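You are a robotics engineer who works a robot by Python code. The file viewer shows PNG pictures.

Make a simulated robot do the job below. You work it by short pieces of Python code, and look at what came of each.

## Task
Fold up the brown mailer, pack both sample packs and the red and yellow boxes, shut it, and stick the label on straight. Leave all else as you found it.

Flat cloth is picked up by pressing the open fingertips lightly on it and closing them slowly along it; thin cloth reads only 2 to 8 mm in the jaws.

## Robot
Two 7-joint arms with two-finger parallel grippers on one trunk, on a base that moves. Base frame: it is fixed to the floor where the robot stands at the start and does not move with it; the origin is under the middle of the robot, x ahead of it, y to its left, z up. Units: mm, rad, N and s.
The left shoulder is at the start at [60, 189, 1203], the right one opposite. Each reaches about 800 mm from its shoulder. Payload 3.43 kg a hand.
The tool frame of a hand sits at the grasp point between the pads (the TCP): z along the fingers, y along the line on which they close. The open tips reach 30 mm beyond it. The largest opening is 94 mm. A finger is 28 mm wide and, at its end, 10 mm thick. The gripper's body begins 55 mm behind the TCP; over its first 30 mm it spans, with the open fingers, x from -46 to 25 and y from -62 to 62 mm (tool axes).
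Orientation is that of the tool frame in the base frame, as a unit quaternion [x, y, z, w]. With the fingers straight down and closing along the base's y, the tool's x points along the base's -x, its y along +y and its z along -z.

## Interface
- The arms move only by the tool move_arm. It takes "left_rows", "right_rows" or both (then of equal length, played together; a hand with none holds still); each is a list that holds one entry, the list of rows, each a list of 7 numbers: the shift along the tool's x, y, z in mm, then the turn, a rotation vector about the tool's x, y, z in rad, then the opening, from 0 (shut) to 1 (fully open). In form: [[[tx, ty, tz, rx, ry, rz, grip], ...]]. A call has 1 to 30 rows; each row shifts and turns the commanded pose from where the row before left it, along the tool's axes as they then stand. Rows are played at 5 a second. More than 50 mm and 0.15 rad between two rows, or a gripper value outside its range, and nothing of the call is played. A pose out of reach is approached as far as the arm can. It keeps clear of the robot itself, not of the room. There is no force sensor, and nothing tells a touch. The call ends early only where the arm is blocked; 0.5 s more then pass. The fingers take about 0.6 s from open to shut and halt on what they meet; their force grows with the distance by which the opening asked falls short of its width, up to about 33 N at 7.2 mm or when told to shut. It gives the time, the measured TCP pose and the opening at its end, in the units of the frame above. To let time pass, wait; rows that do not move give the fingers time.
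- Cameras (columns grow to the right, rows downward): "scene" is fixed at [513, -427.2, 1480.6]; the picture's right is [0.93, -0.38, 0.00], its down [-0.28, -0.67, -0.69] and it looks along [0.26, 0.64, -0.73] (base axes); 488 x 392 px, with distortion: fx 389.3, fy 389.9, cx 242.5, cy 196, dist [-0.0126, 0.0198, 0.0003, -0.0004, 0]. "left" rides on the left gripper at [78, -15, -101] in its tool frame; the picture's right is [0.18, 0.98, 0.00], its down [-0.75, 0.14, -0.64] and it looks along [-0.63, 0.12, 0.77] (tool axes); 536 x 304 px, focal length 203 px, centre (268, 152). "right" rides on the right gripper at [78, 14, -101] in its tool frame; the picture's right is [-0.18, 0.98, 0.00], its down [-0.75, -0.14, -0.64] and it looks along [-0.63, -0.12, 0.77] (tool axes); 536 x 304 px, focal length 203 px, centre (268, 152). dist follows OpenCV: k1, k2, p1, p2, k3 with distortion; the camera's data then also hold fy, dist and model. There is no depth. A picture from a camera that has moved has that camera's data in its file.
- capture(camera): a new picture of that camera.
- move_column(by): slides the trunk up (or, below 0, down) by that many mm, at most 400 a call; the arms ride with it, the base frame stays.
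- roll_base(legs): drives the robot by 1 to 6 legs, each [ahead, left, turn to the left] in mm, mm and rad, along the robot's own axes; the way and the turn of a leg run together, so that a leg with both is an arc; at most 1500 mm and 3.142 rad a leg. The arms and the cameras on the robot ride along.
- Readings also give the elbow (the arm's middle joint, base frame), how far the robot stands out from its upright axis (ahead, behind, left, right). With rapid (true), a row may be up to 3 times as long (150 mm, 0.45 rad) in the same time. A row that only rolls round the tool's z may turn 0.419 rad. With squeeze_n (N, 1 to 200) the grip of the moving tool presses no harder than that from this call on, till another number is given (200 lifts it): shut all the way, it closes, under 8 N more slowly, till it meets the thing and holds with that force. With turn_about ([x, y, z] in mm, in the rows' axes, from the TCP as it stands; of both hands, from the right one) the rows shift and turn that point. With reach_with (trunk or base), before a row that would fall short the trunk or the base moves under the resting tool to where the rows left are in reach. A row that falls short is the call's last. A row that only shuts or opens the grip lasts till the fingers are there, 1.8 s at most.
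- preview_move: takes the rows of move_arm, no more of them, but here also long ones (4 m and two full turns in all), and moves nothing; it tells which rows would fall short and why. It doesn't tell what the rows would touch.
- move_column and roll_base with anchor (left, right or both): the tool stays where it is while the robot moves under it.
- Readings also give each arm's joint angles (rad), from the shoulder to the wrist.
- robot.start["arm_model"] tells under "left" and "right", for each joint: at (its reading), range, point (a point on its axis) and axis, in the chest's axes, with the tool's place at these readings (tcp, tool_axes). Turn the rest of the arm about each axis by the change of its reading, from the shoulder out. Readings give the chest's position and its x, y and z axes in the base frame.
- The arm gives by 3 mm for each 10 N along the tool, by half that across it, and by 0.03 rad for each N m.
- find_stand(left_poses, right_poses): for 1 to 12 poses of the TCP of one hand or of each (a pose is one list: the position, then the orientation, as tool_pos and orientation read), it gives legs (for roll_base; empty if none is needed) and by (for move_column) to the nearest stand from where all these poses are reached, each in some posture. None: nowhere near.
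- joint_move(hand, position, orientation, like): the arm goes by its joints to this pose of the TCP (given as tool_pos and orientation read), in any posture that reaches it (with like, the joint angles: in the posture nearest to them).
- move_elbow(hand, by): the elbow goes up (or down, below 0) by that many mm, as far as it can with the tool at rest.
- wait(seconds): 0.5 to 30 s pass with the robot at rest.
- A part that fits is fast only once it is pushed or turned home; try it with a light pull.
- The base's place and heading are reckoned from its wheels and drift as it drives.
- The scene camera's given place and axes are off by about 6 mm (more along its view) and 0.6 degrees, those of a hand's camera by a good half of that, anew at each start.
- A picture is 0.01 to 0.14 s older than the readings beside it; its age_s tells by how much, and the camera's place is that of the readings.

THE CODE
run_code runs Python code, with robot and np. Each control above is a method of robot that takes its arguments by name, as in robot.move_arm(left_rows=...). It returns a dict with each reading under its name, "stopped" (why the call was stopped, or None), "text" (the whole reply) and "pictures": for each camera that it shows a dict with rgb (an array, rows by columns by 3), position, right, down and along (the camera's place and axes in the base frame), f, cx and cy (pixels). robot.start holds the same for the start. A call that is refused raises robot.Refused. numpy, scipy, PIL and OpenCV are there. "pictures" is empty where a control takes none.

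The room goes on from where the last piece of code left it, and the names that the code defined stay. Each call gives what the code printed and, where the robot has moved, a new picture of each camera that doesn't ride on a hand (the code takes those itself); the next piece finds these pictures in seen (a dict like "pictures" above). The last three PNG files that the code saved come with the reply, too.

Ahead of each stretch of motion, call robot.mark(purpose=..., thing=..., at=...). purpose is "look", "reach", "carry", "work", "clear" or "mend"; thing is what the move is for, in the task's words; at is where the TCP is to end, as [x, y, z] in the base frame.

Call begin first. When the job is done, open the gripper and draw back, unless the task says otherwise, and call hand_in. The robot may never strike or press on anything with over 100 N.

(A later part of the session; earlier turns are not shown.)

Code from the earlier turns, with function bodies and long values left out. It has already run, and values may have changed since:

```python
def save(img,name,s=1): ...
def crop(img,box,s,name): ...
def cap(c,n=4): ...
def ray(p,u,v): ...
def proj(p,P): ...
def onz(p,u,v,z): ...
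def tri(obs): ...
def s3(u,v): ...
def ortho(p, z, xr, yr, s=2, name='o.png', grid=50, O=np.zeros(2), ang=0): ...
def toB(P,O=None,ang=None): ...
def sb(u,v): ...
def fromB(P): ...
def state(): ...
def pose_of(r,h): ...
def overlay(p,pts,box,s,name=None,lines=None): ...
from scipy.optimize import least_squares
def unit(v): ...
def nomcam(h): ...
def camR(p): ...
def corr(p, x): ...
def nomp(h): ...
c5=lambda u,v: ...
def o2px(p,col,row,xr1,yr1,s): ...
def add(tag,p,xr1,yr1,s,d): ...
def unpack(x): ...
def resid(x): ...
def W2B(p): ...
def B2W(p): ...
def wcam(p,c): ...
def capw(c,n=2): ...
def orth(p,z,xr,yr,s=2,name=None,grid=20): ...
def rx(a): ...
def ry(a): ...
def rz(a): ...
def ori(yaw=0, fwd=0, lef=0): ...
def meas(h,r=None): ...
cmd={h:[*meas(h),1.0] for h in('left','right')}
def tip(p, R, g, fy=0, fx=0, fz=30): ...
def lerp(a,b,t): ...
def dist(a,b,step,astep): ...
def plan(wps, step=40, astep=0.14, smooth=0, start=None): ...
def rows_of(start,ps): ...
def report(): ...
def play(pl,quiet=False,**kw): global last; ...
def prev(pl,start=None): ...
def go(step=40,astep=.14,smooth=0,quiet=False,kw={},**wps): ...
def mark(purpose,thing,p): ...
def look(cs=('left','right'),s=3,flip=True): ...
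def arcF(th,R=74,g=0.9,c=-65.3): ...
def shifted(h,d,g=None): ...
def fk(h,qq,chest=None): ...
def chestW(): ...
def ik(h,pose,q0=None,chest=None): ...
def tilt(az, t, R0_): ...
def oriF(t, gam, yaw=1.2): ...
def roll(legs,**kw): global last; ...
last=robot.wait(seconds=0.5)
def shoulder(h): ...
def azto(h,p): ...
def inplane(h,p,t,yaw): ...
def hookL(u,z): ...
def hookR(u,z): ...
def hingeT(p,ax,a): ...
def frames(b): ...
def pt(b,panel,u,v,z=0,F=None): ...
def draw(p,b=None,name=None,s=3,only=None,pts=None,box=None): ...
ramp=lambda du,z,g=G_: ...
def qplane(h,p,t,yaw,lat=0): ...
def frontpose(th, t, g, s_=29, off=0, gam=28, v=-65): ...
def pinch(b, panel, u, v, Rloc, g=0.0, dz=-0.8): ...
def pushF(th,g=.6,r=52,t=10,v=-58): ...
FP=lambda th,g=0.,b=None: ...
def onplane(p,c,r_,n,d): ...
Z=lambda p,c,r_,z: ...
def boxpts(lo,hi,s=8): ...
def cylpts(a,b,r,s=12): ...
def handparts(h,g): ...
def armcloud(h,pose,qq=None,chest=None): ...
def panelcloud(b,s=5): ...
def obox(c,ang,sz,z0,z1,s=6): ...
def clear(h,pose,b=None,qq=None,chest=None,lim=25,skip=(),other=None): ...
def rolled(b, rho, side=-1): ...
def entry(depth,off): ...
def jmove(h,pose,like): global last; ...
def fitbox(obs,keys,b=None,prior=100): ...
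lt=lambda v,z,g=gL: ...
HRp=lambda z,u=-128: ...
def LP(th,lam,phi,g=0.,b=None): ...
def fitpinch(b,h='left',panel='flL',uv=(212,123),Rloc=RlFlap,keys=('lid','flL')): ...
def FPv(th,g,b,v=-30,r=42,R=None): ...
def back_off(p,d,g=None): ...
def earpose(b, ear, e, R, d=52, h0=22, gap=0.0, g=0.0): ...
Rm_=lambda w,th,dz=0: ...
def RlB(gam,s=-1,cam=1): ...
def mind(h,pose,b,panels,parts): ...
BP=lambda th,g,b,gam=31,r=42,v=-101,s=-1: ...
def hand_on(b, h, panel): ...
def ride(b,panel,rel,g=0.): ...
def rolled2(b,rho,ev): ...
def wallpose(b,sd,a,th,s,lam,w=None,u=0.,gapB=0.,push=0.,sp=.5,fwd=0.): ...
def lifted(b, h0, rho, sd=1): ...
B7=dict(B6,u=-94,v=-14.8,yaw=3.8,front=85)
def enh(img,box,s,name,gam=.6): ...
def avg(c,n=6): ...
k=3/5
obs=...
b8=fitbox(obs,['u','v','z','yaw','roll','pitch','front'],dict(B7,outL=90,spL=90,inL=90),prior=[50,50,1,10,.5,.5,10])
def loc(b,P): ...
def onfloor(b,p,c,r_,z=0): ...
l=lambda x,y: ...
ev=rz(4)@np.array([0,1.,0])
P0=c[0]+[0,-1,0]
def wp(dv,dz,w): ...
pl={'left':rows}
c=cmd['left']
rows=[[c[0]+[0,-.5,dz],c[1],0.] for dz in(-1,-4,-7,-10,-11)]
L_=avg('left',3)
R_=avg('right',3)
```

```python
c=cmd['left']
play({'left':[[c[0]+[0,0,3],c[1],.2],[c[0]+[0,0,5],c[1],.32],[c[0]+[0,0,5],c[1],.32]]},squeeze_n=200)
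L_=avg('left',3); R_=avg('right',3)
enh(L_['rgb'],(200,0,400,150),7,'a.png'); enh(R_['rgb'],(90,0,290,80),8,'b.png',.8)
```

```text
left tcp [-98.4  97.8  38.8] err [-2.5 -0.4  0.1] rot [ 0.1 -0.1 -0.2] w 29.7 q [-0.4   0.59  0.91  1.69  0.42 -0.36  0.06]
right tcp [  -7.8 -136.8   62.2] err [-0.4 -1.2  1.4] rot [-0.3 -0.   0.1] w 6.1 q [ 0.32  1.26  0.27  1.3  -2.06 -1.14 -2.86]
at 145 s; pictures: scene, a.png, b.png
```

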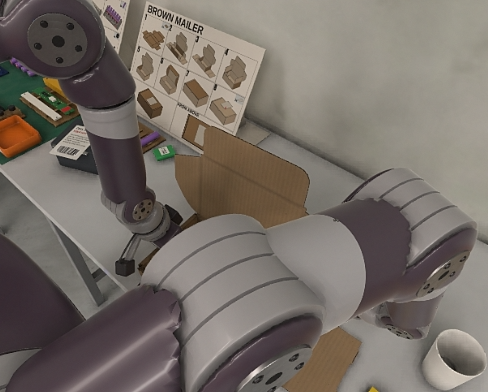

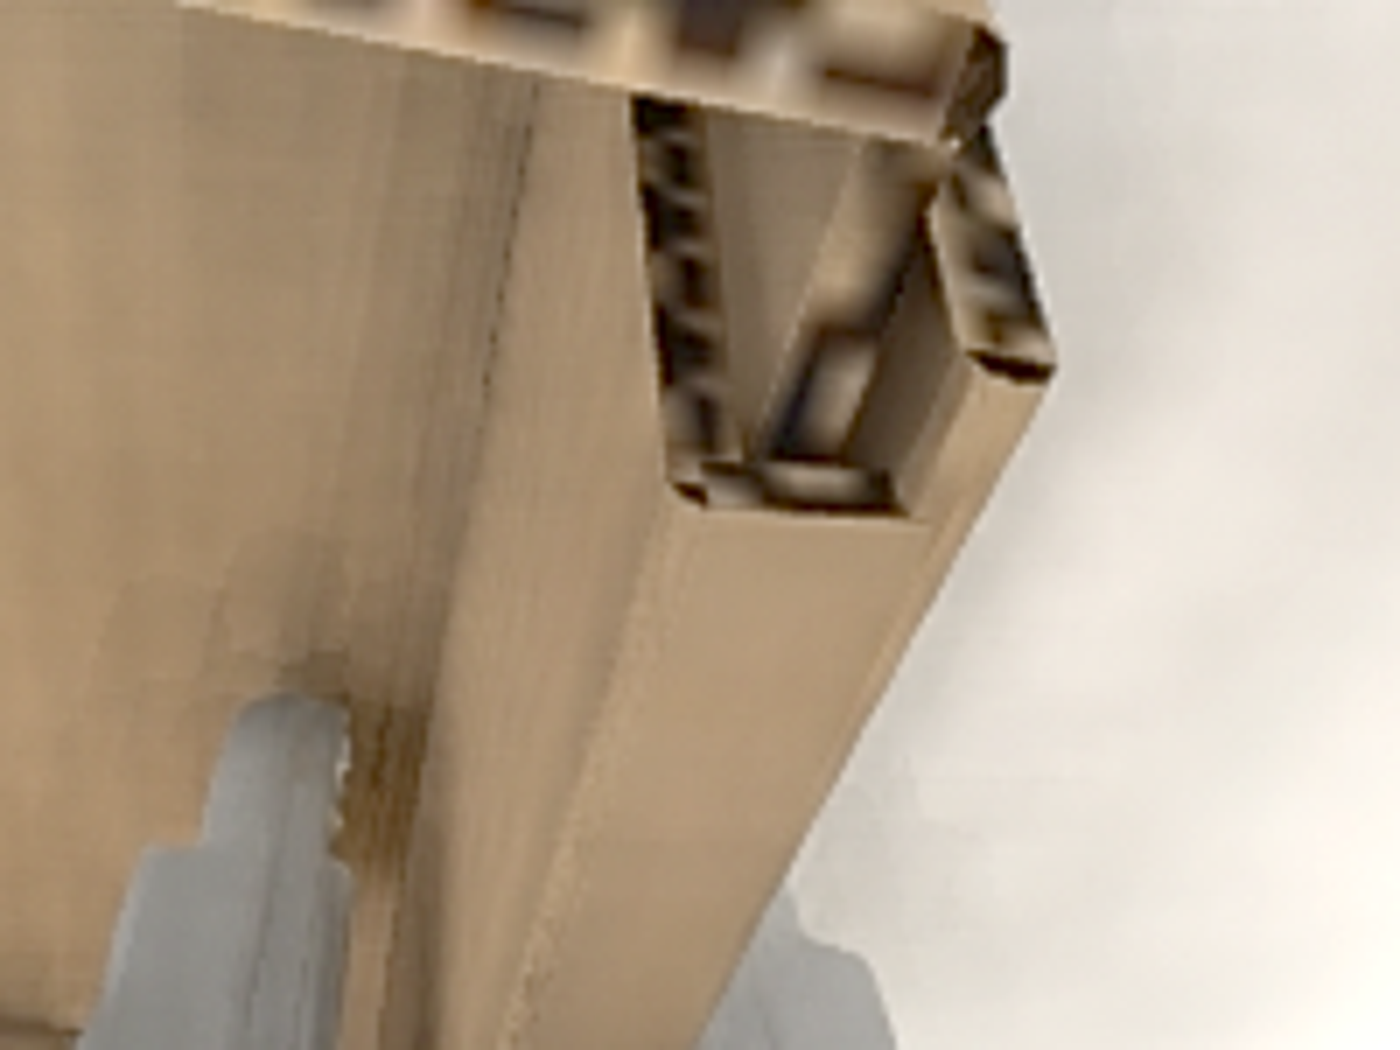

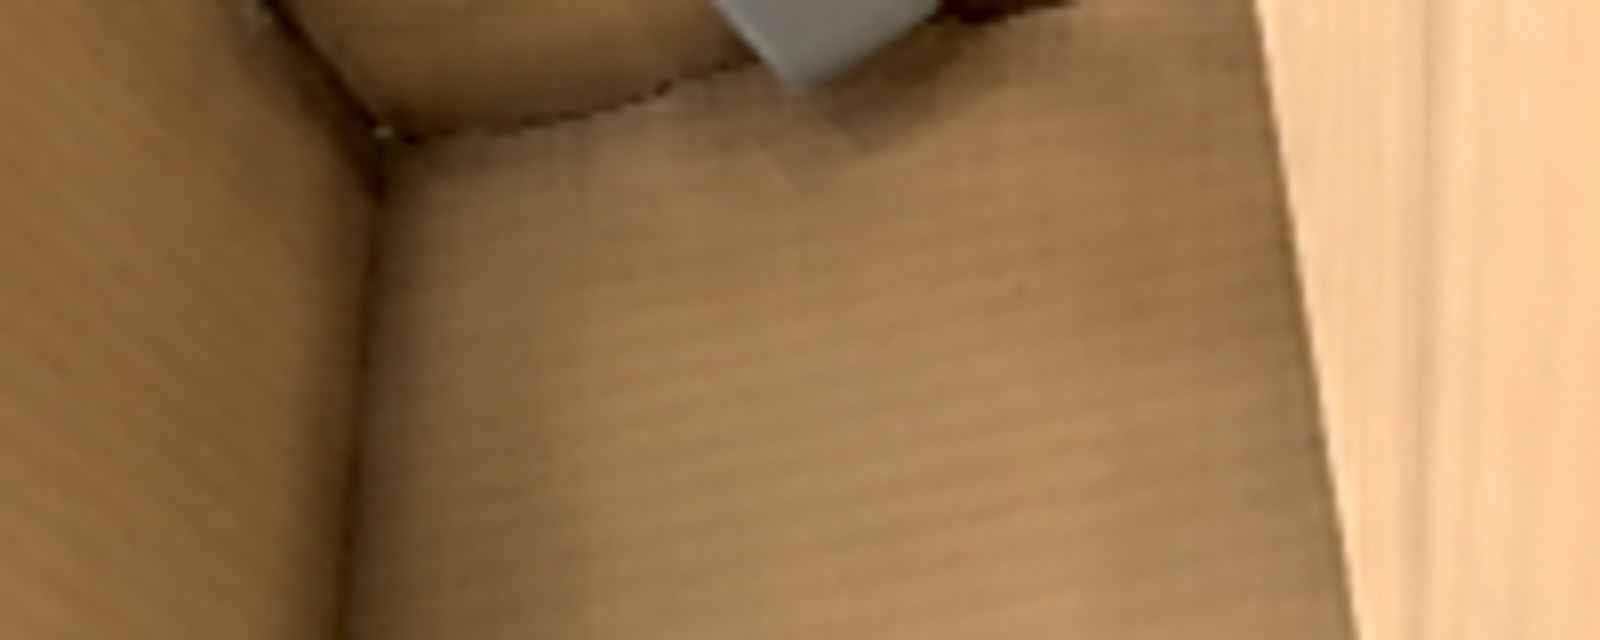

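```python
V=look(['left','right','scene'])
bb=dict(B7,outL=90,spL=90,inL=90,front=84)
draw(V['left'],bb,'left.png',only=['bot','front','back','spL','lid']); draw(V['right'],bb,'right.png',only=['bot','front','feR','outR']); draw(V['scene'],bb,'scene.png')
```

```text
at 145 s; pictures: left.png, right.png, scene.png
```

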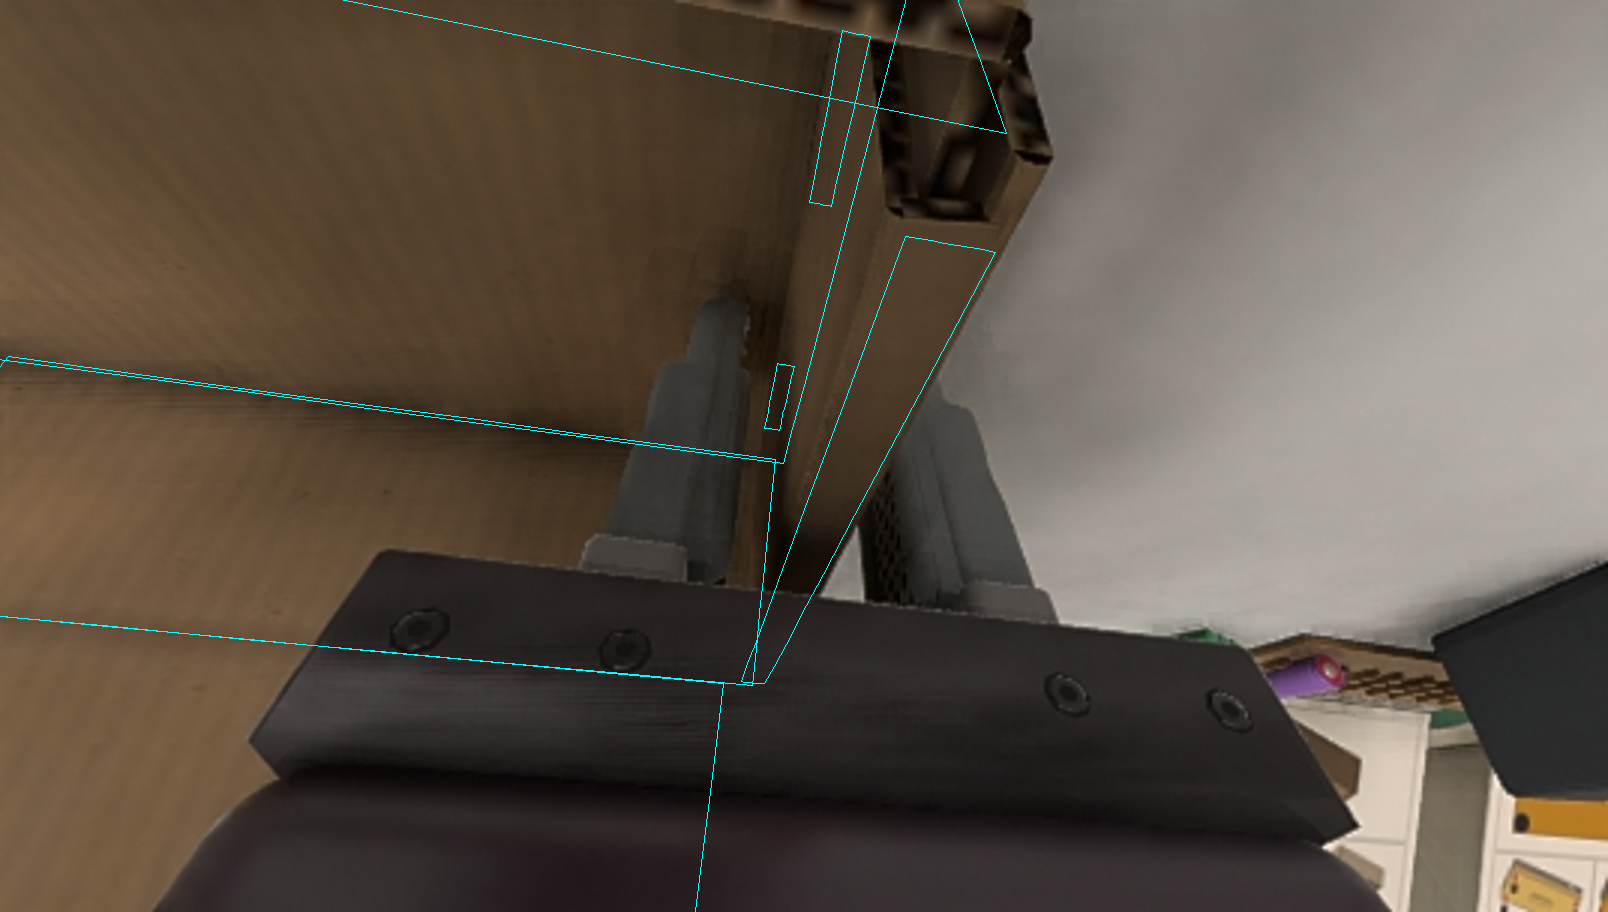

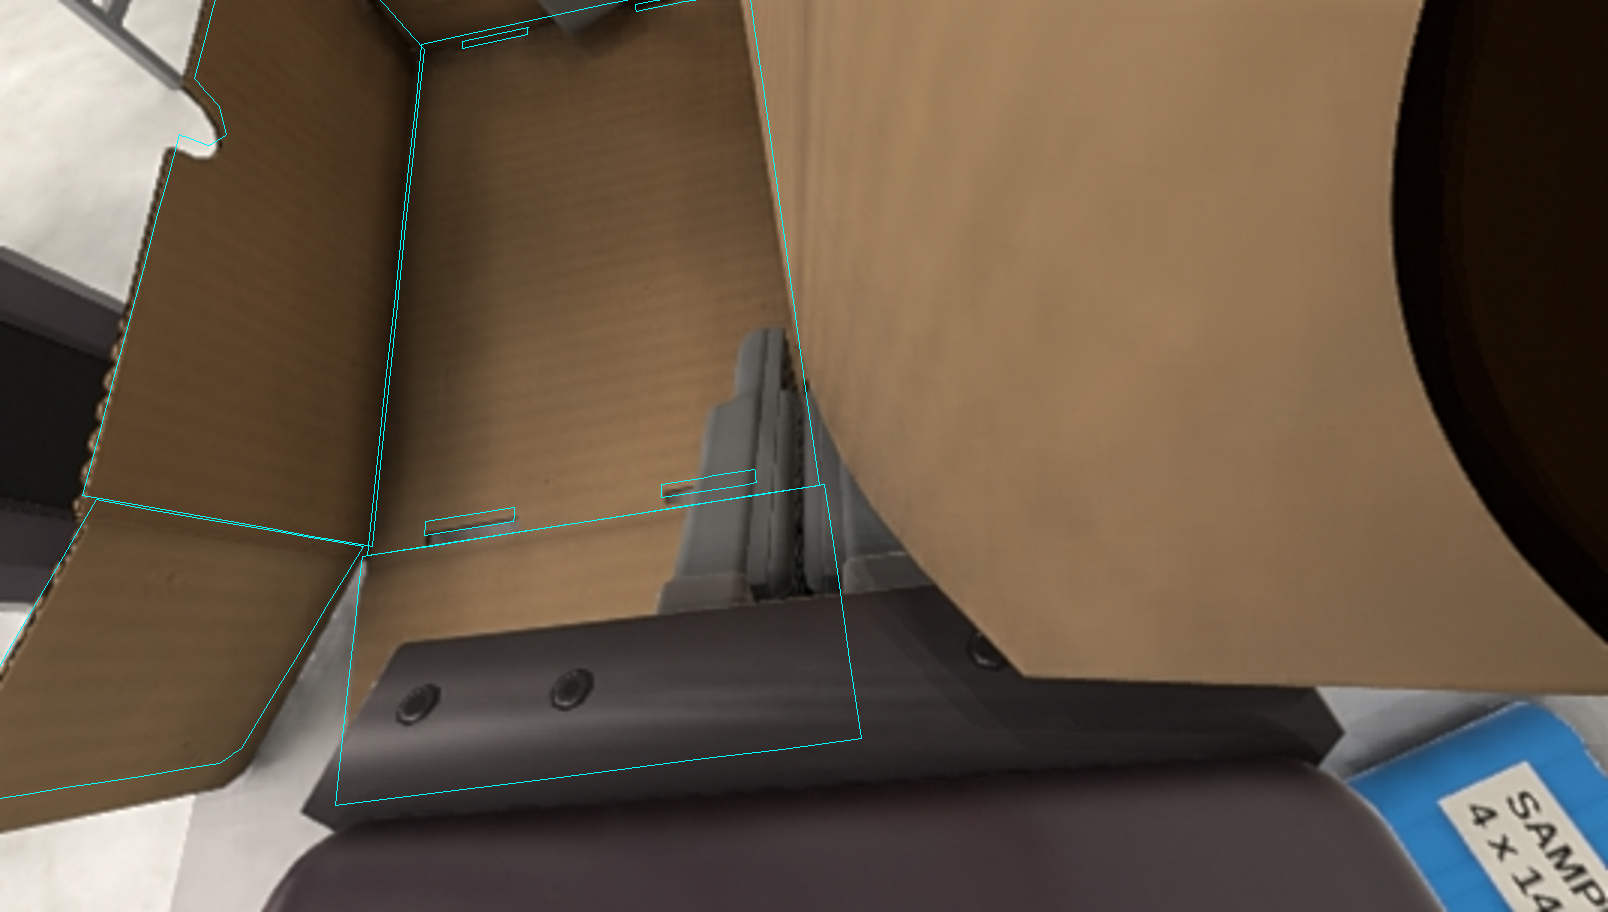

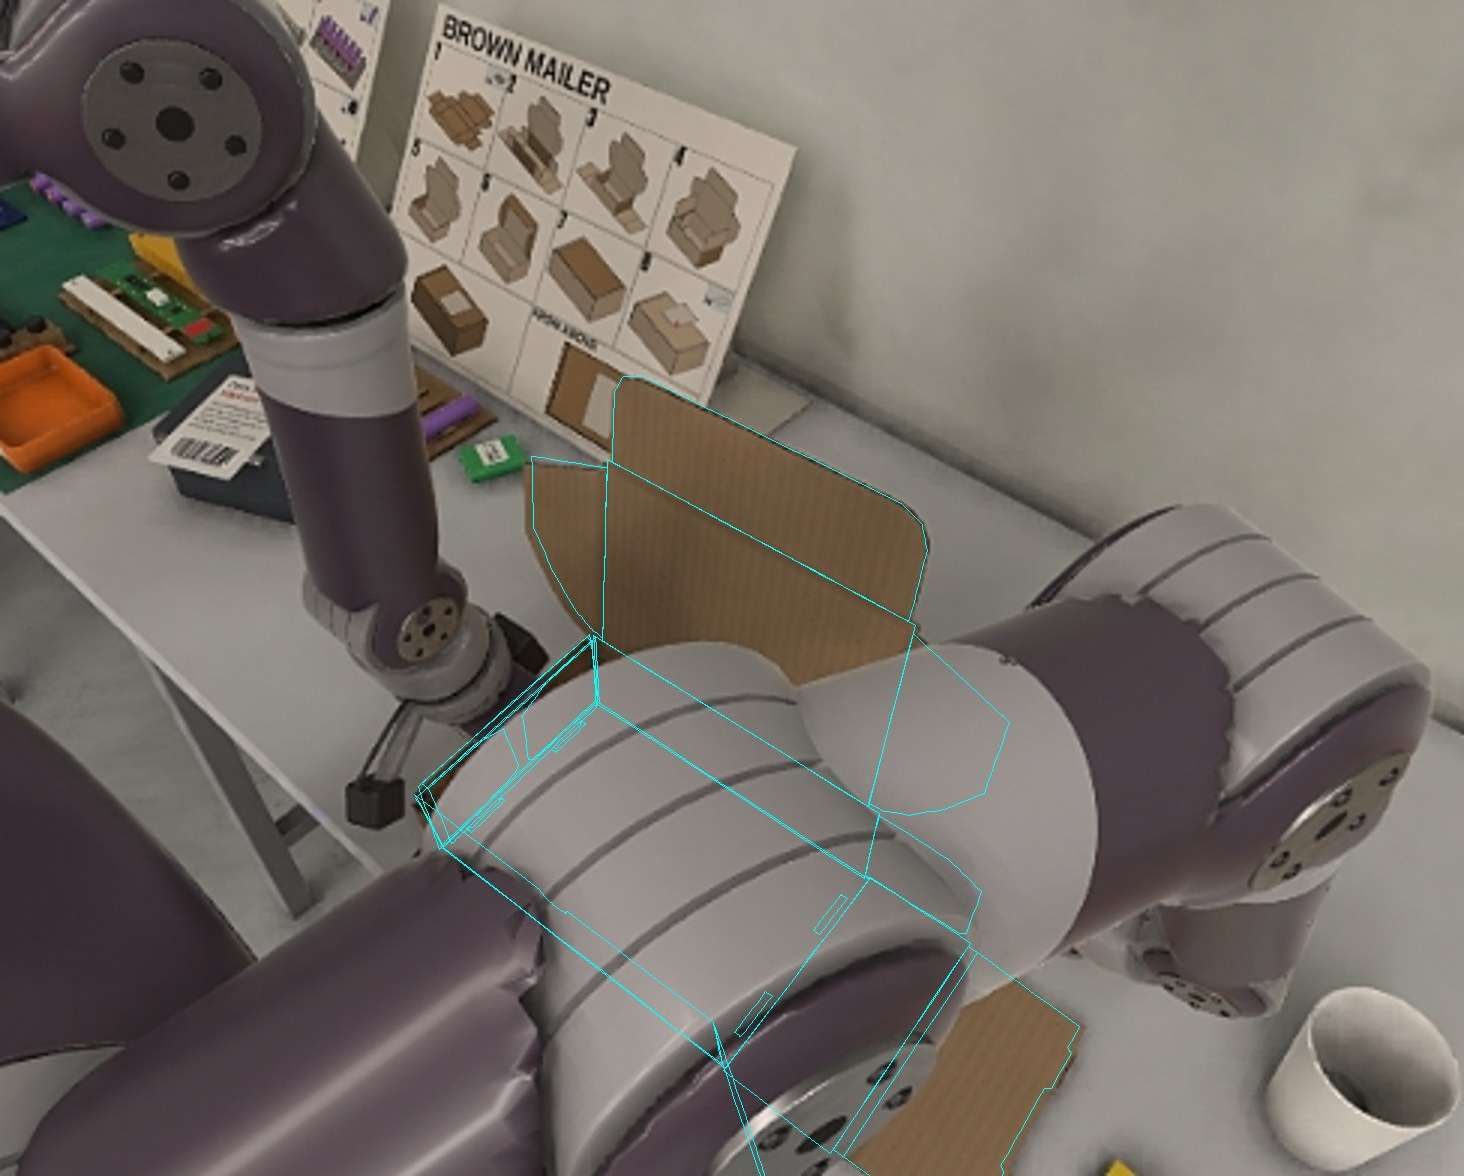

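```python
B8=dict(B7,u=-95.3,v=-16,z=0,pitch=0,roll=0,yaw=4.1,outL=90,spL=90,inL=90,front=83,back=83,lid=-3,feR=-33,beR=0)
relL=hand_on(B8,'left','bot'); print(relL[0])
B9=dict(B8,u=-78,v=78,yaw=0)
HL=ride(B9,'bot',relL); HLd=[HL[0]+[0,0,-5],HL[1],0]; ql=ik('left',HL)[0]; othL=armcloud('left',HL,ql); print(ql.round(2),clear('left',HL,None,ql))
es=[(0,83,ori(270,-6,53),12,36),(0,83,ori(270,-4,52),0,33),(25,85,ori(268,0,48),0,31),(50,85,ori(265,4,44),0,30),(75,84,ori(261,8,40),0,30),(100,83,ori(257,12,35),0,30),(125,82,ori(253,15,31),0,30),(145,81,ori(249,18,28),0,30),(165,81,ori(245,20,26),0,30)]
qq=last['right_joint angles']; BE=[]
for e,bk,R,gap,h0 in es:
    p,bb=earpose(dict(B9,back=bk),'beR',e,R,gap=gap,h0=h0,d=53); BE.append(p); qq,er=ik('right',p,qq)
    print(e,(p[0]+R[:,2]*30).round(),qq.round(2),round(er,1),clear('right',p,bb,qq,other=othL))
B9e=dict(B9,beR=88)
T=[tip([-56,8,52],ori(236,17,26),0),tip([-95,-8,92],ori(212,12,25),0),tip([-168,-52,102],ori(176,9,23),0),tip([-208,-60,78],ori(156,8,21),0)]
for p in T:
    qq,er=ik('right',p,qq); print(qq.round(2),round(er,1),clear('right',p,B9e,qq,other=othL))
es=[(-33,83,ori(146,8,20),16,36),(-33,83,ori(142,8,20),2,32),(0,85,ori(130,7,23),0,32),(30,86,ori(118,6,25),0,32),(60,86,ori(106,5,25),0,32),(90,84,ori(94,3,25),0,32),(120,82,ori(82,1,25),0,32),(145,81,ori(72,0,25),0,32),(163,81,ori(64,0,25),0,32)]
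FE=[]
for e,fr,R,gap,h0 in es:
    p,bb=earpose(dict(B9e,front=fr),'feR',e,R,gap=gap,h0=h0,d=52); FE.append(p); qq,er=ik('right',p,qq)
    print(e,(p[0]+R[:,2]*30).round(),qq.round(2),round(er,1),clear('right',p,bb,qq,other=othL))
```

```text
[  7.646 113.977  38.679]
[-0.03  0.61  0.9   1.66  0.03 -0.34  0.  ] finger-table 7
0 [ 28. -90.  32.] [ 0.21  1.41  0.14  1.09 -2.18 -1.17 -2.55] 0.0 finger-beR 9
0 [ 15. -90.  30.] [ 0.22  1.33  0.2   1.19 -2.13 -1.09 -2.63] 0.0 finger-beR 1, finger-outR 21
25 [ -8. -92.  31.] [ 0.22  1.18  0.31  1.38 -2.01 -0.93 -2.76] 0.0 finger-beR 2, finger-outR 21, finger-spR 24, cam-flR 20
50 [-29. -84.  32.] [ 0.19  1.04  0.42  1.53 -1.82 -0.8  -2.91] 0.0 finger-beR 2, finger-outR 23, cam-flR 17
75 [-46. -66.  34.] [ 0.12  0.8   0.75  1.48 -1.6  -0.71 -2.98] 0.0 finger-beR 2
100 [-53. -42.  36.] [-0.01  0.57  1.07  1.37 -1.39 -0.6  -2.98] 0.0 finger-beR 2, body-flR 21
125 [-49. -18.  36.] [-0.14  0.48  1.18  1.32 -1.19 -0.52 -2.98] 0.0 finger-beR 3, body-flR 25
145 [-40.  -2.  36.] [-0.23  0.43  1.25  1.26 -1.02 -0.44 -2.98] 0.0 finger-beR 3, body-flR 23
165 [-26.  10.  33.] [-0.29  0.45  1.25  1.2  -0.92 -0.39 -2.96] 0.0 finger-back 16, finger-beR 4, body-lid 15, body-flR 12
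[-0.29  0.37  1.2   1.38 -0.95 -0.4  -2.78] 0.0 finger-beR 16
[-0.26  0.31  0.96  1.75 -1.07 -0.41 -2.31] 0.0 
[-0.16  0.21  0.93  2.05 -0.93 -0.46 -1.97] 0.0 
[-0.19  0.23  1.04  2.08 -0.69 -0.53 -1.86] 0.0 finger-feR 16
-33 [-213.  -63.   28.] [-0.2   0.4   1.14  1.92 -0.57 -0.61 -1.82] 0.0 finger-feR 12
-33 [-201.  -70.   26.] [-0.14  0.44  1.1   1.9  -0.61 -0.58 -1.75] 0.0 finger-feR 1
0 [-175.  -89.   29.] [ 0.02  0.55  0.92  1.92 -0.85 -0.54 -1.47] 0.0 finger-feR 1
30 [-141.  -88.   32.] [ 0.04  0.68  0.71  1.93 -1.05 -0.51 -1.08] 0.0 finger-feR 1
60 [-120.  -78.   34.] [ 0.    0.76  0.56  1.94 -1.14 -0.48 -0.73] 0.0 finger-feR 3
90 [-105.  -52.   36.] [-0.09  0.84  0.41  1.96 -1.23 -0.46 -0.33] 0.0 finger-feR 3, finger-beR 24
120 [-105.  -26.   38.] [-0.17  0.89  0.31  1.98 -1.29 -0.45  0.01] 0.0 finger-feR 2, finger-beR 22
145 [-118.   -3.   37.] [-0.25  0.9   0.29  2.   -1.21 -0.45  0.19] 0.0 finger-front 24, finger-feR 3
163 [-130.    8.   35.] [-0.29  0.9   0.31  2.02 -1.11 -0.47  0.27] 0.0 finger-front 11, finger-feR 2
at 145 s; pictures: none, as the robot has not moved
```

```python
es=[(0,83,ori(270,-6,53),12,36),(0,83,ori(268,-3,53),0,33),(25,85,ori(263,3,51),0,31),(50,85,ori(256,9,48),0,30),(75,84,ori(248,14,44),0,30),(100,83,ori(241,18,40),0,30),(125,82,ori(235,21,36),0,30),(145,81,ori(231,24,33),0,30),(165,81,ori(228,27,31),0,30)]
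qq=last['right_joint angles']; BE=[]
for e,bk,R,gap,h0 in es:
    p,bb=earpose(dict(B9,back=bk),'beR',e,R,gap=gap,h0=h0,d=53); BE.append(p); qq,er=ik('right',p,qq)
    print(e,(p[0]+R[:,2]*30).round(),qq.round(2),round(er,1),clear('right',p,bb,qq,other=othL,lim=30))
c=cmd['right']; cl=cmd['left']
Lc=[cl[0]+[0,0,-1],cl[1],0]
mixb=lambda a,b,w:{k:a[k]*(1-w)+b[k]*w for k in a}
Ro=[c[0],c[1],.5]; R1=[c[0]+[2,0,2],c[1],.5]; R2=[c[0]+[6,-3,2],lerp(c,BE[0],.4)[1],.45]; R3=tip([22,-122,42],lerp(c,BE[0],.8)[1],.2); R4=tip([31,-112,38],BE[0][1],0)
Ls=[ride(mixb(B8,B9,w),'bot',relL) for w in(.35,.75,1)]+[HLd,HLd]; Rs=[R1,R2,R3,R4,BE[0]]
for p,w in zip(Rs,(.35,.75,1,1,1)): print((p[0]+p[1][:,2]*30).round(),clear('right',p,mixb(B8,B9,w),lim=20))
st={'left':Lc,'right':Ro}
plA=plan({'left':Ls,'right':Rs},step=25,astep=.1,start=st)
plB=plan({'right':BE[1:]},step=20,astep=.1,start={'right':BE[0]})
r=prev({'left':plA['left']+[HLd]*len(plB['right']),'right':plA['right']+plB['right']})
```

```text
0 [ 28. -90.  32.] [ 0.21  1.41  0.14  1.09 -2.18 -1.17 -2.55] 0.0 finger-beR 9, finger-outR 29
0 [ 15. -90.  30.] [ 0.22  1.33  0.21  1.2  -2.1  -1.09 -2.63] 0.0 finger-beR 1, finger-outR 21, finger-spR 27
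25 [ -8. -91.  31.] [ 0.24  1.18  0.33  1.39 -1.92 -0.95 -2.77] 0.0 finger-beR 2, finger-outR 20, finger-spR 24, finger-inR 28
50 [-30. -83.  32.] [ 0.22  1.05  0.46  1.55 -1.66 -0.85 -2.93] 0.0 finger-beR 3, finger-outR 21, finger-spR 29, cam-flR 27
75 [-46. -66.  34.] [ 0.15  0.83  0.76  1.54 -1.4  -0.79 -2.98] 0.0 finger-beR 4, finger-outR 24
100 [-53. -42.  36.] [ 0.03  0.65  1.    1.48 -1.14 -0.75 -2.98] 0.0 finger-bot 28, finger-beR 3, finger-outR 26
125 [-48. -17.  36.] [-0.11  0.6   1.04  1.49 -0.89 -0.71 -2.98] 0.0 finger-bot 27, finger-beR 3, finger-outR 28, body-front 18, body-feR 18
145 [-38.  -1.  35.] [-0.21  0.57  1.09  1.44 -0.71 -0.67 -2.98] 0.0 finger-bot 26, finger-back 27, finger-beR 3, body-front 19, body-feR 22
165 [-25.  10.  33.] [-0.27  0.54  1.17  1.35 -0.58 -0.63 -2.98] 0.0 finger-bot 25, finger-back 15, finger-lid 28, finger-beR 4, body-front 26, body-flR 25, cam-lid 30
[  -6. -110.   47.] finger-beR 18, cam-flR 14
[  -3. -114.   46.] finger-beR 16
[  22. -122.   42.] finger-beR 6
[  31. -112.   38.] finger-beR 16
[ 28. -90.  32.] finger-beR 9
17 rows: every row is in reach
at 145 s; pictures: scene
```

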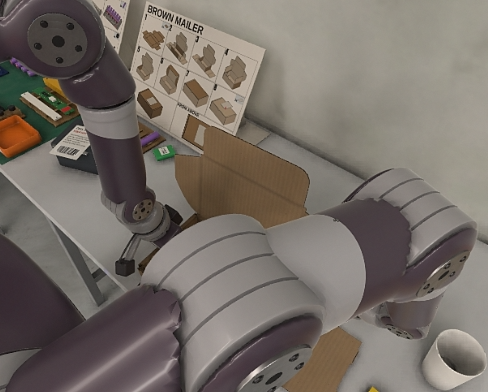

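```python
R3=tip([20,-128,44],lerp(c,BE[0],.8)[1],.2); R2=[c[0]+[5,-6,3],lerp(c,BE[0],.4)[1],.45]; R4=tip([32,-114,38],BE[0][1],0)
Rs=[R1,R2,R3,R4,BE[0]]
mark('reach','left side wall of the mailer, to hold it',Lc[0])
play({'left':[Lc,Lc],'right':[cmd['right'],Ro]},True)
play({'right':[Ro]},True)
mark('carry','mailer, to the left for its right side',HL[0])
go(left=Ls,right=Rs,step=25,astep=.1)
V=look(['left','right','scene'])
draw(V['left'],B9,'left.png',only=['bot','front','back','spL','lid']); draw(V['right'],B9,'right.png'); draw(V['scene'],B9,'scene.png')
```

```text
left tcp [-73.4 191.3  38.7] err [-3.  -0.7  5. ] rot [-0.2 -0.3  0. ] w 13.2 q [-0.03  0.58  0.94  1.65  0.02 -0.35  0.02]
right tcp [  31.8 -116.7   49.9] err [ 0.9 -2.8  0.1] rot [-0.1 -0.1  0. ] w 0.1 q [ 0.21  1.4   0.15  1.09 -2.18 -1.16 -2.55]
at 148 s; pictures: scene, left.png, right.png, scene.png
```

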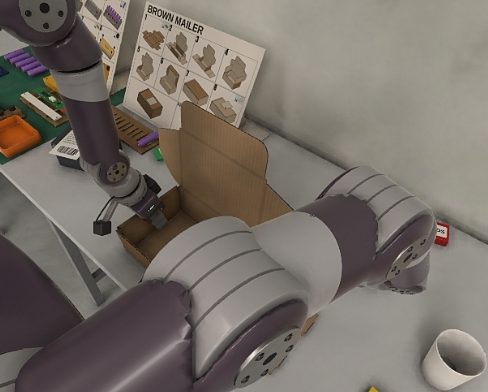

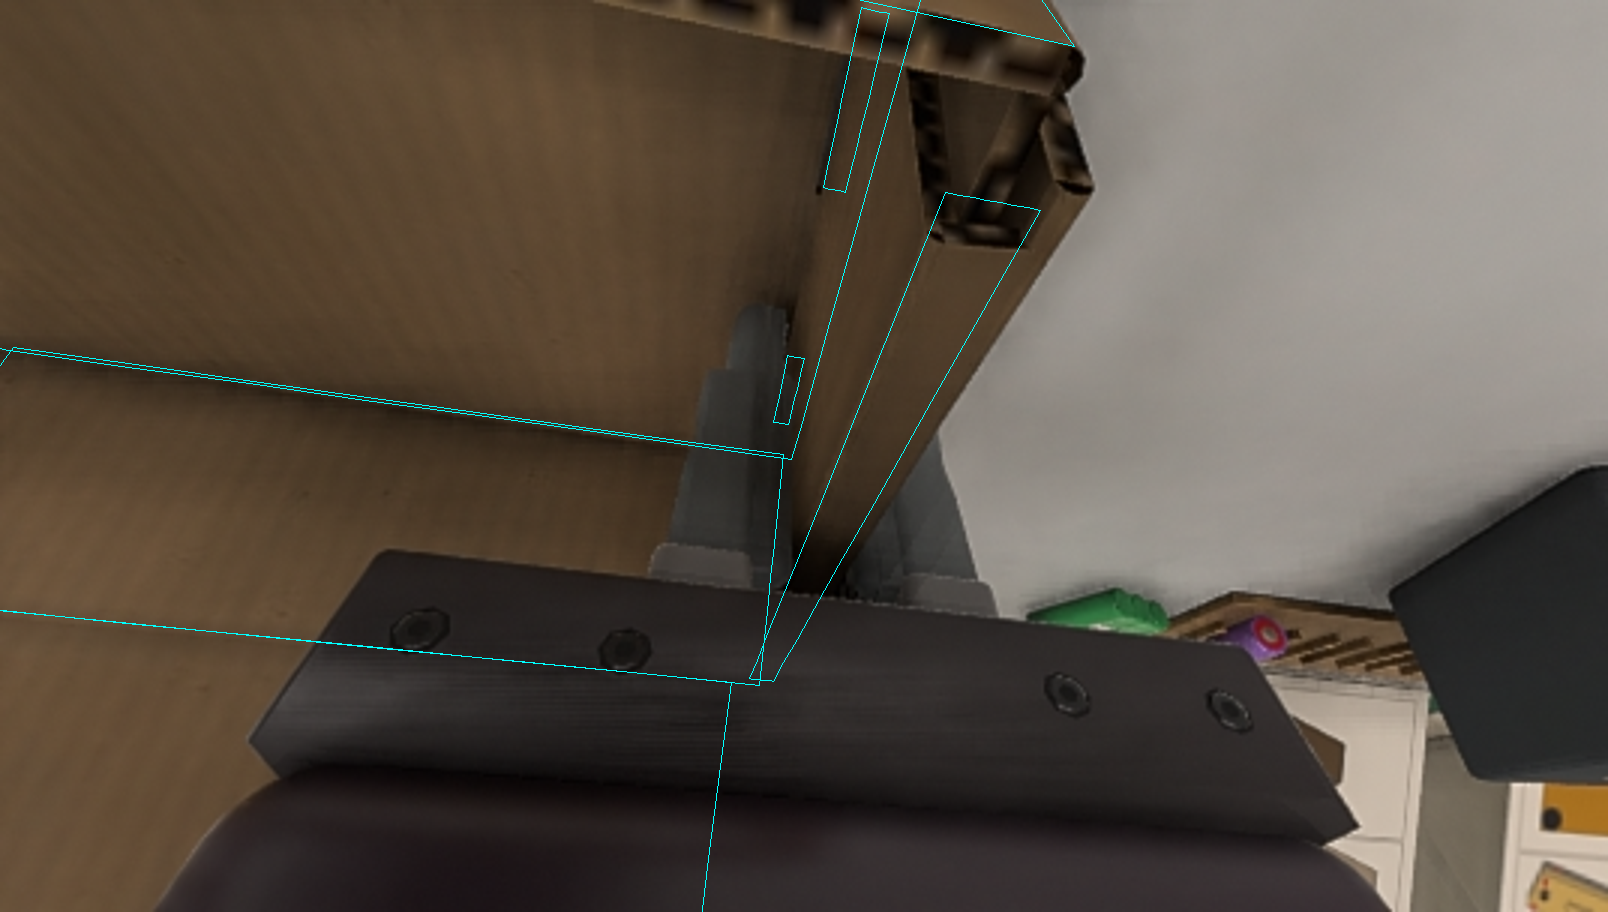

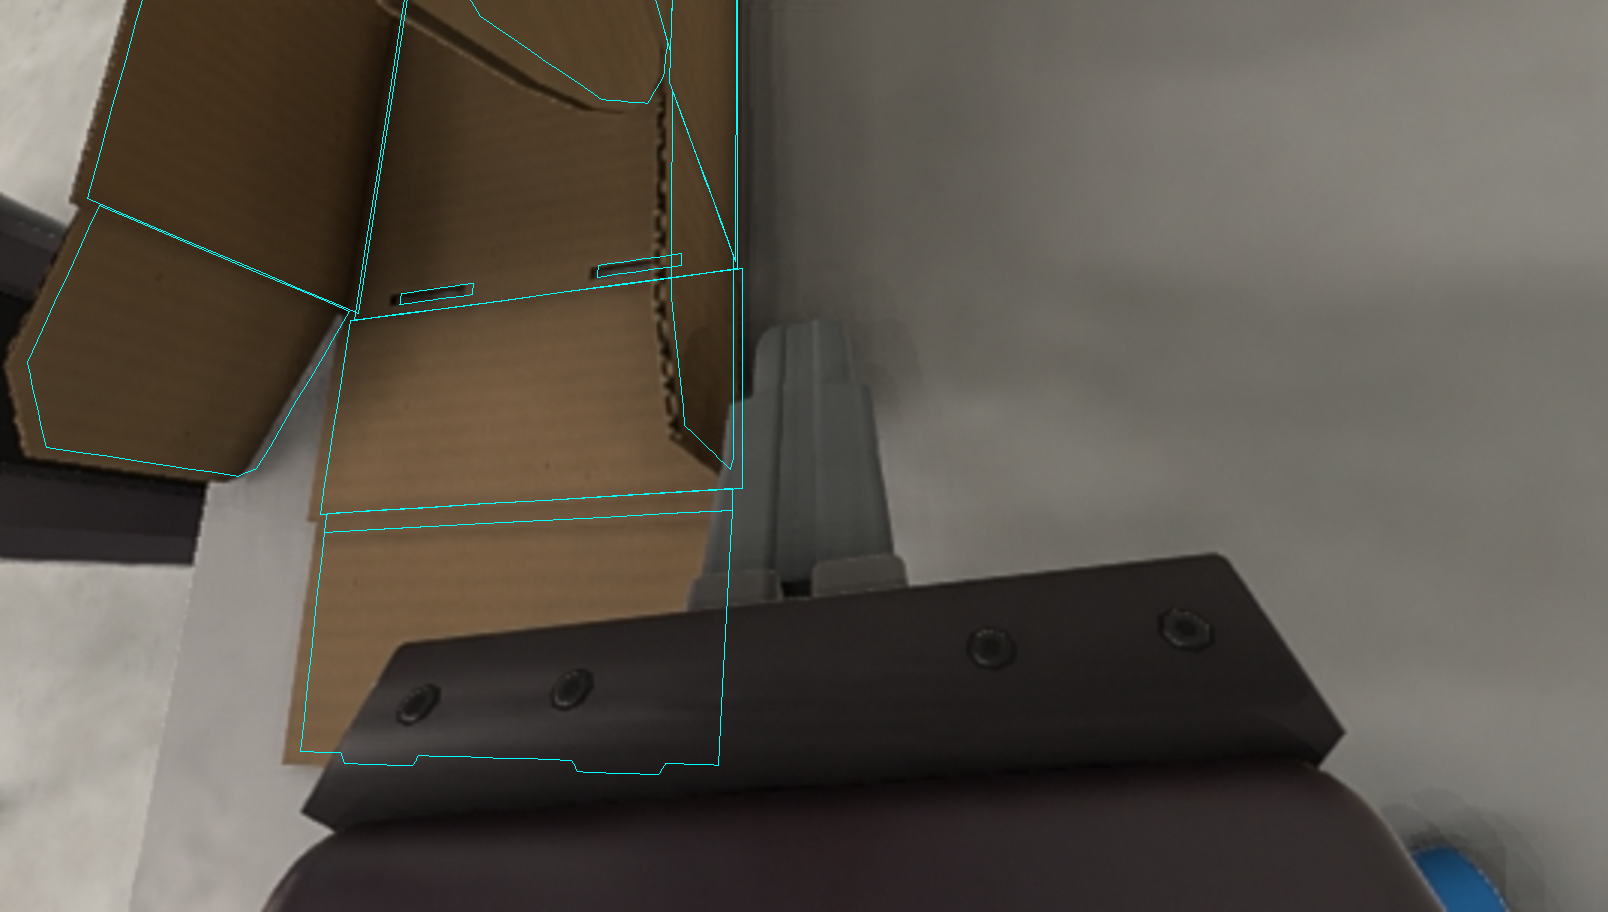

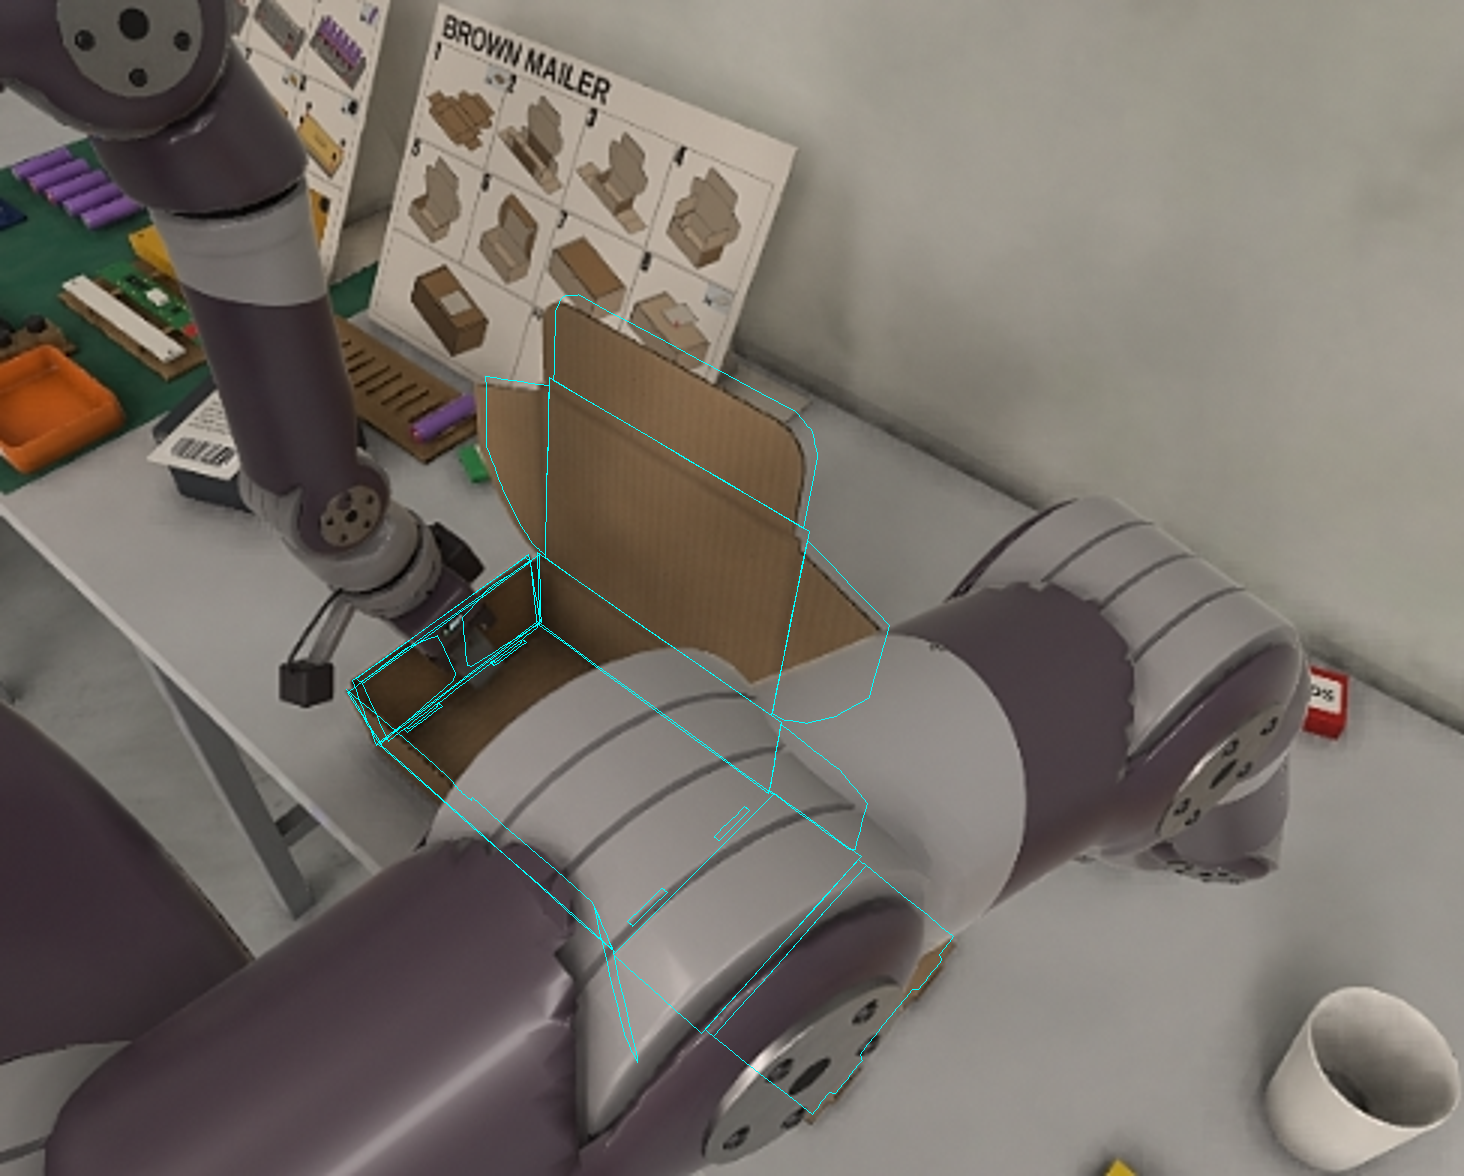

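```python
B9=dict(B9,u=-81.3,v=76.5,back=85,lid=-2,front=82)
es=[(0,85,ori(268,-3,53),0,33),(25,87,ori(263,3,51),0,31),(50,87,ori(256,9,48),0,30),(75,86,ori(248,14,44),0,30),(100,85,ori(241,18,40),0,30),(125,84,ori(235,21,36),0,30),(145,84,ori(231,24,33),0,30),(166,84,ori(228,27,31),0,30)]
BE=[]
for e,bk,R,gap,h0 in es:
    p,bb=earpose(dict(B9,back=bk),'beR',e,R,gap=gap,h0=h0,d=53); p[0]=p[0]+[0,1.5,0]; BE.append(p)
    print(e,clear('right',p,bb,lim=22))
pl=plan({'right':BE},step=20,astep=.1); r=prev(pl)
mark('work','right back ear of the mailer',BE[-1][0])
play(pl)
V=look(['left','right'])
draw(V['right'],bb,'right.png')
```

```text
0 finger-beR 1, finger-outR 22
25 finger-beR 1, finger-outR 20
50 finger-beR 3, finger-outR 20
75 finger-beR 3
100 finger-beR 3
125 finger-beR 2, body-front 16, body-feR 17
145 finger-beR 2, body-front 18, body-feR 21
166 finger-back 14, finger-beR 3, body-flR 20, cam-lid 19
11 rows: every row is in reach
left tcp [-72.  192.9  38.3] err [-1.6  1.   4.6] rot [-0.2 -0.2  0.1] w 13.2 q [-0.03  0.55  0.98  1.62  0.02 -0.33  0.01]
right tcp [-43.8  -3.   54.2] err [-0.3  0.  -0.6] rot [ 0.1  0.3 -0.1] w 0.1 q [-0.28  0.6   1.05  1.46 -0.54 -0.67 -3.03]
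at 151 s; pictures: scene, left.png, right.png
```

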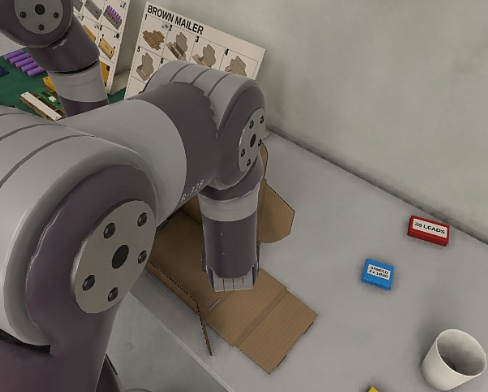

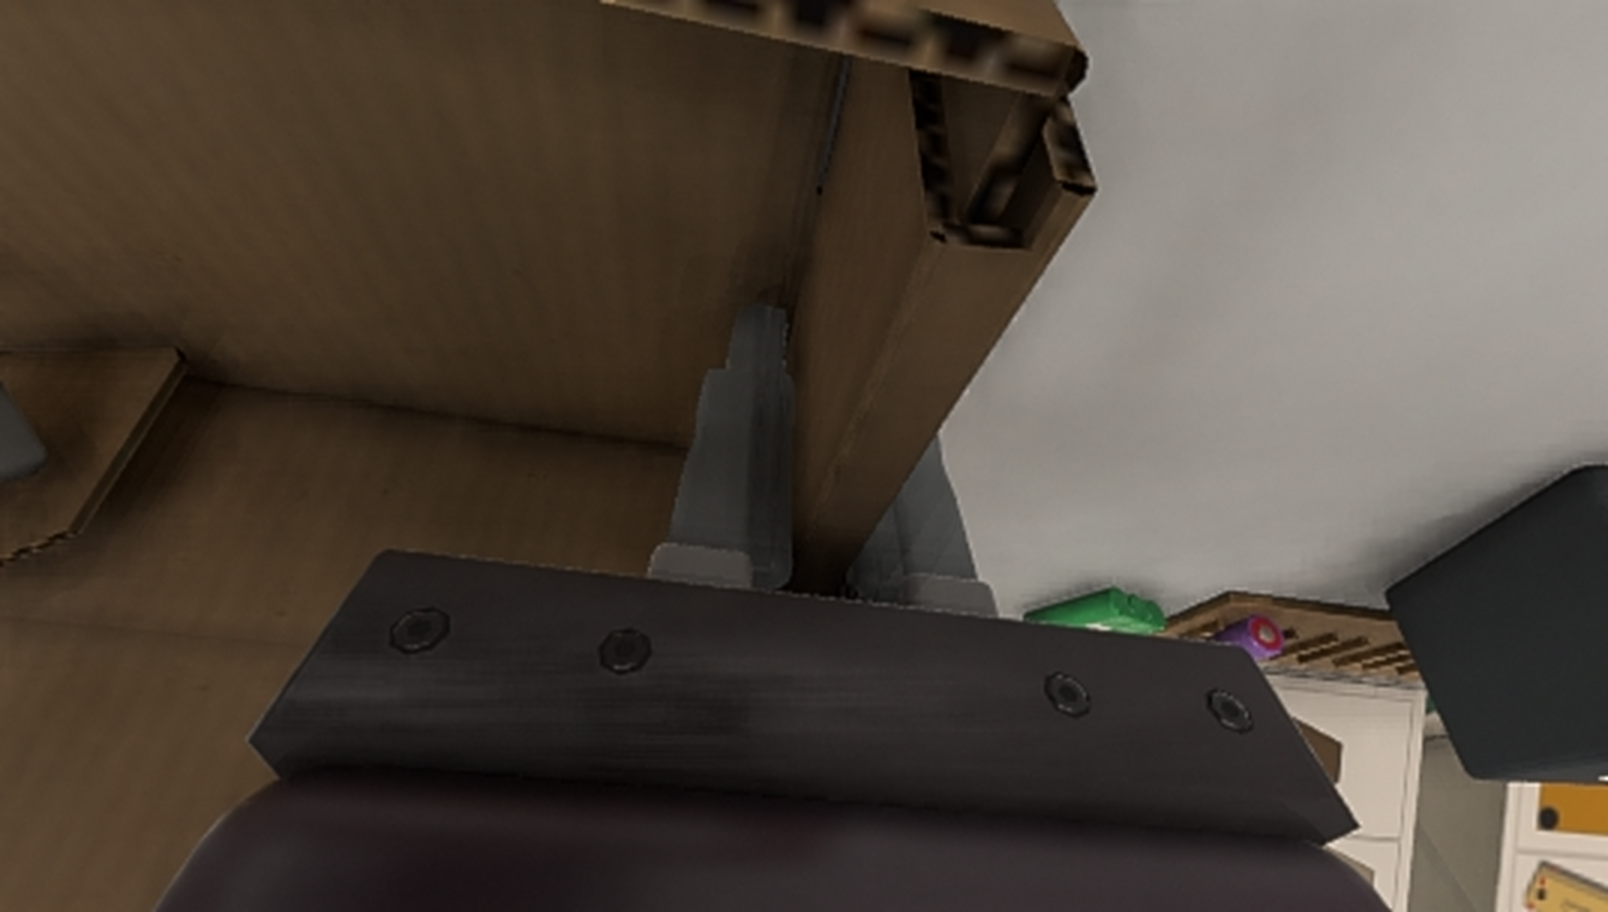

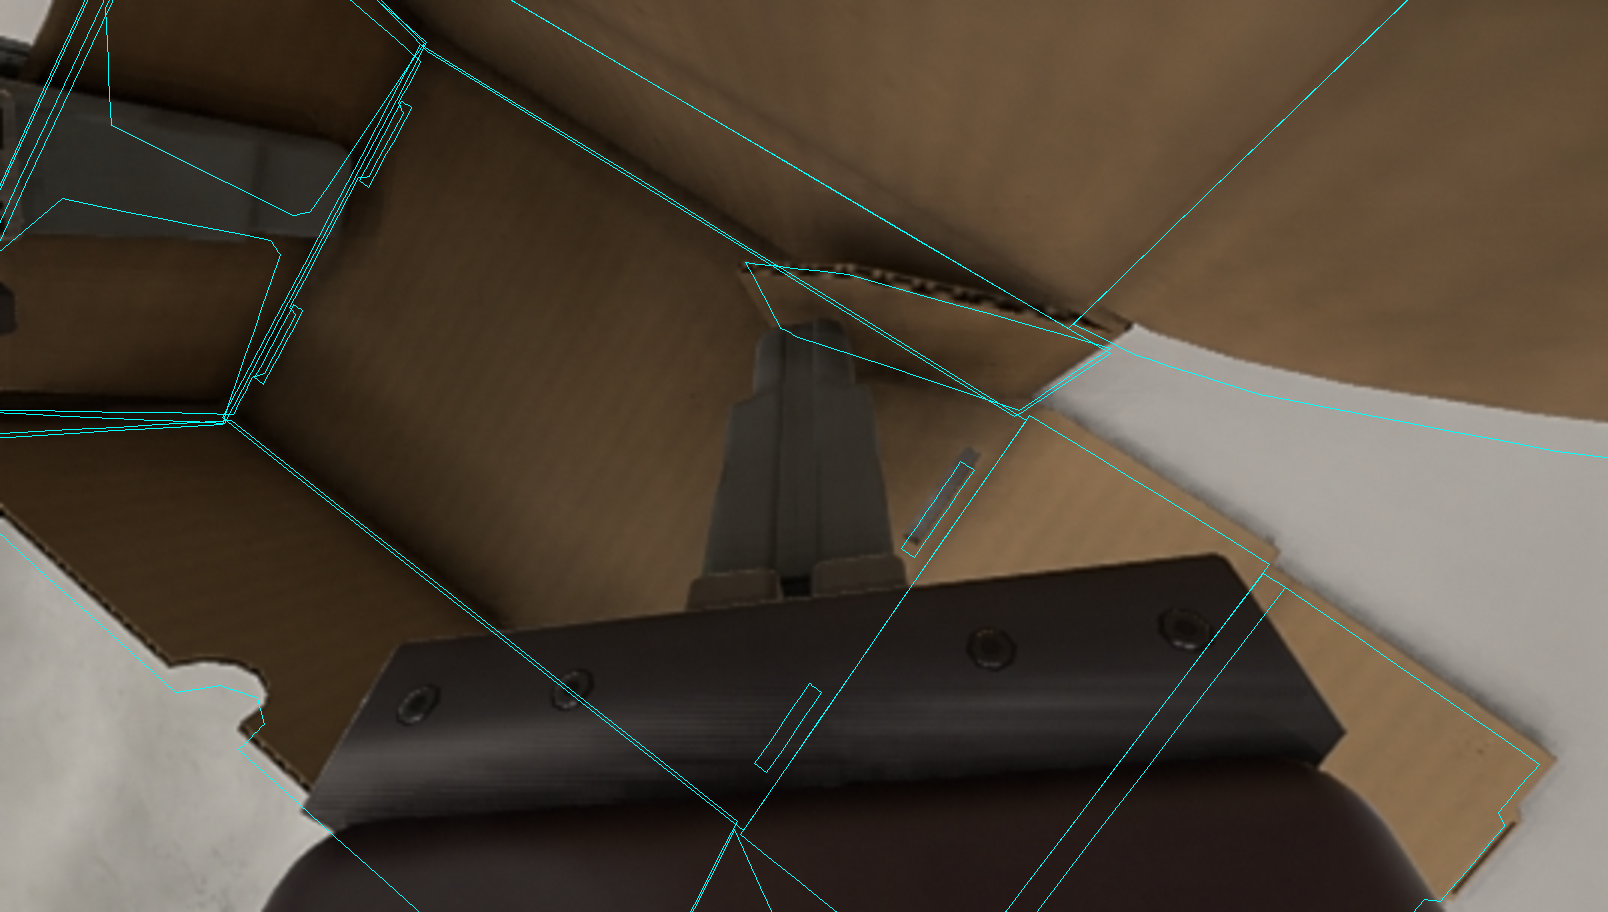

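```python
R_=V['right']
obs=[(R_,'back',148.5,-115,1133,325),(R_,'beR',131,-187,738,268),(R_,'beR',143,-163,850,266),(R_,'bot',75.8,-118,1040,402),(R_,'outR',77.5,-191.5,1279,551),(R_,'inR',70.6,-268.5,1557,759),(R_,'bot',56,-112,973,452),(R_,'front',-149,10.5,172,665),(R_,'front',-149,-10.5,238,727),(R_,'bot',-75.8,118,226,412)]
b10=fitbox(obs,['u','v','yaw','back','beR','front'],bb)
```

```text
{'u': -76.3, 'v': 77.6, 'yaw': -0.3, 'back': 82.9, 'beR': 160.2, 'front': 82.1} res px [-1.9 -0.6  2.8  0.3  1.7  1.1 -2.4  1.4 -0.7 -0.  -3.7 -2.4  0.6  0.1  2.8  1.7  2.1  0.3  0.3 -3.1]
at 151 s; pictures: none, as the robot has not moved
```

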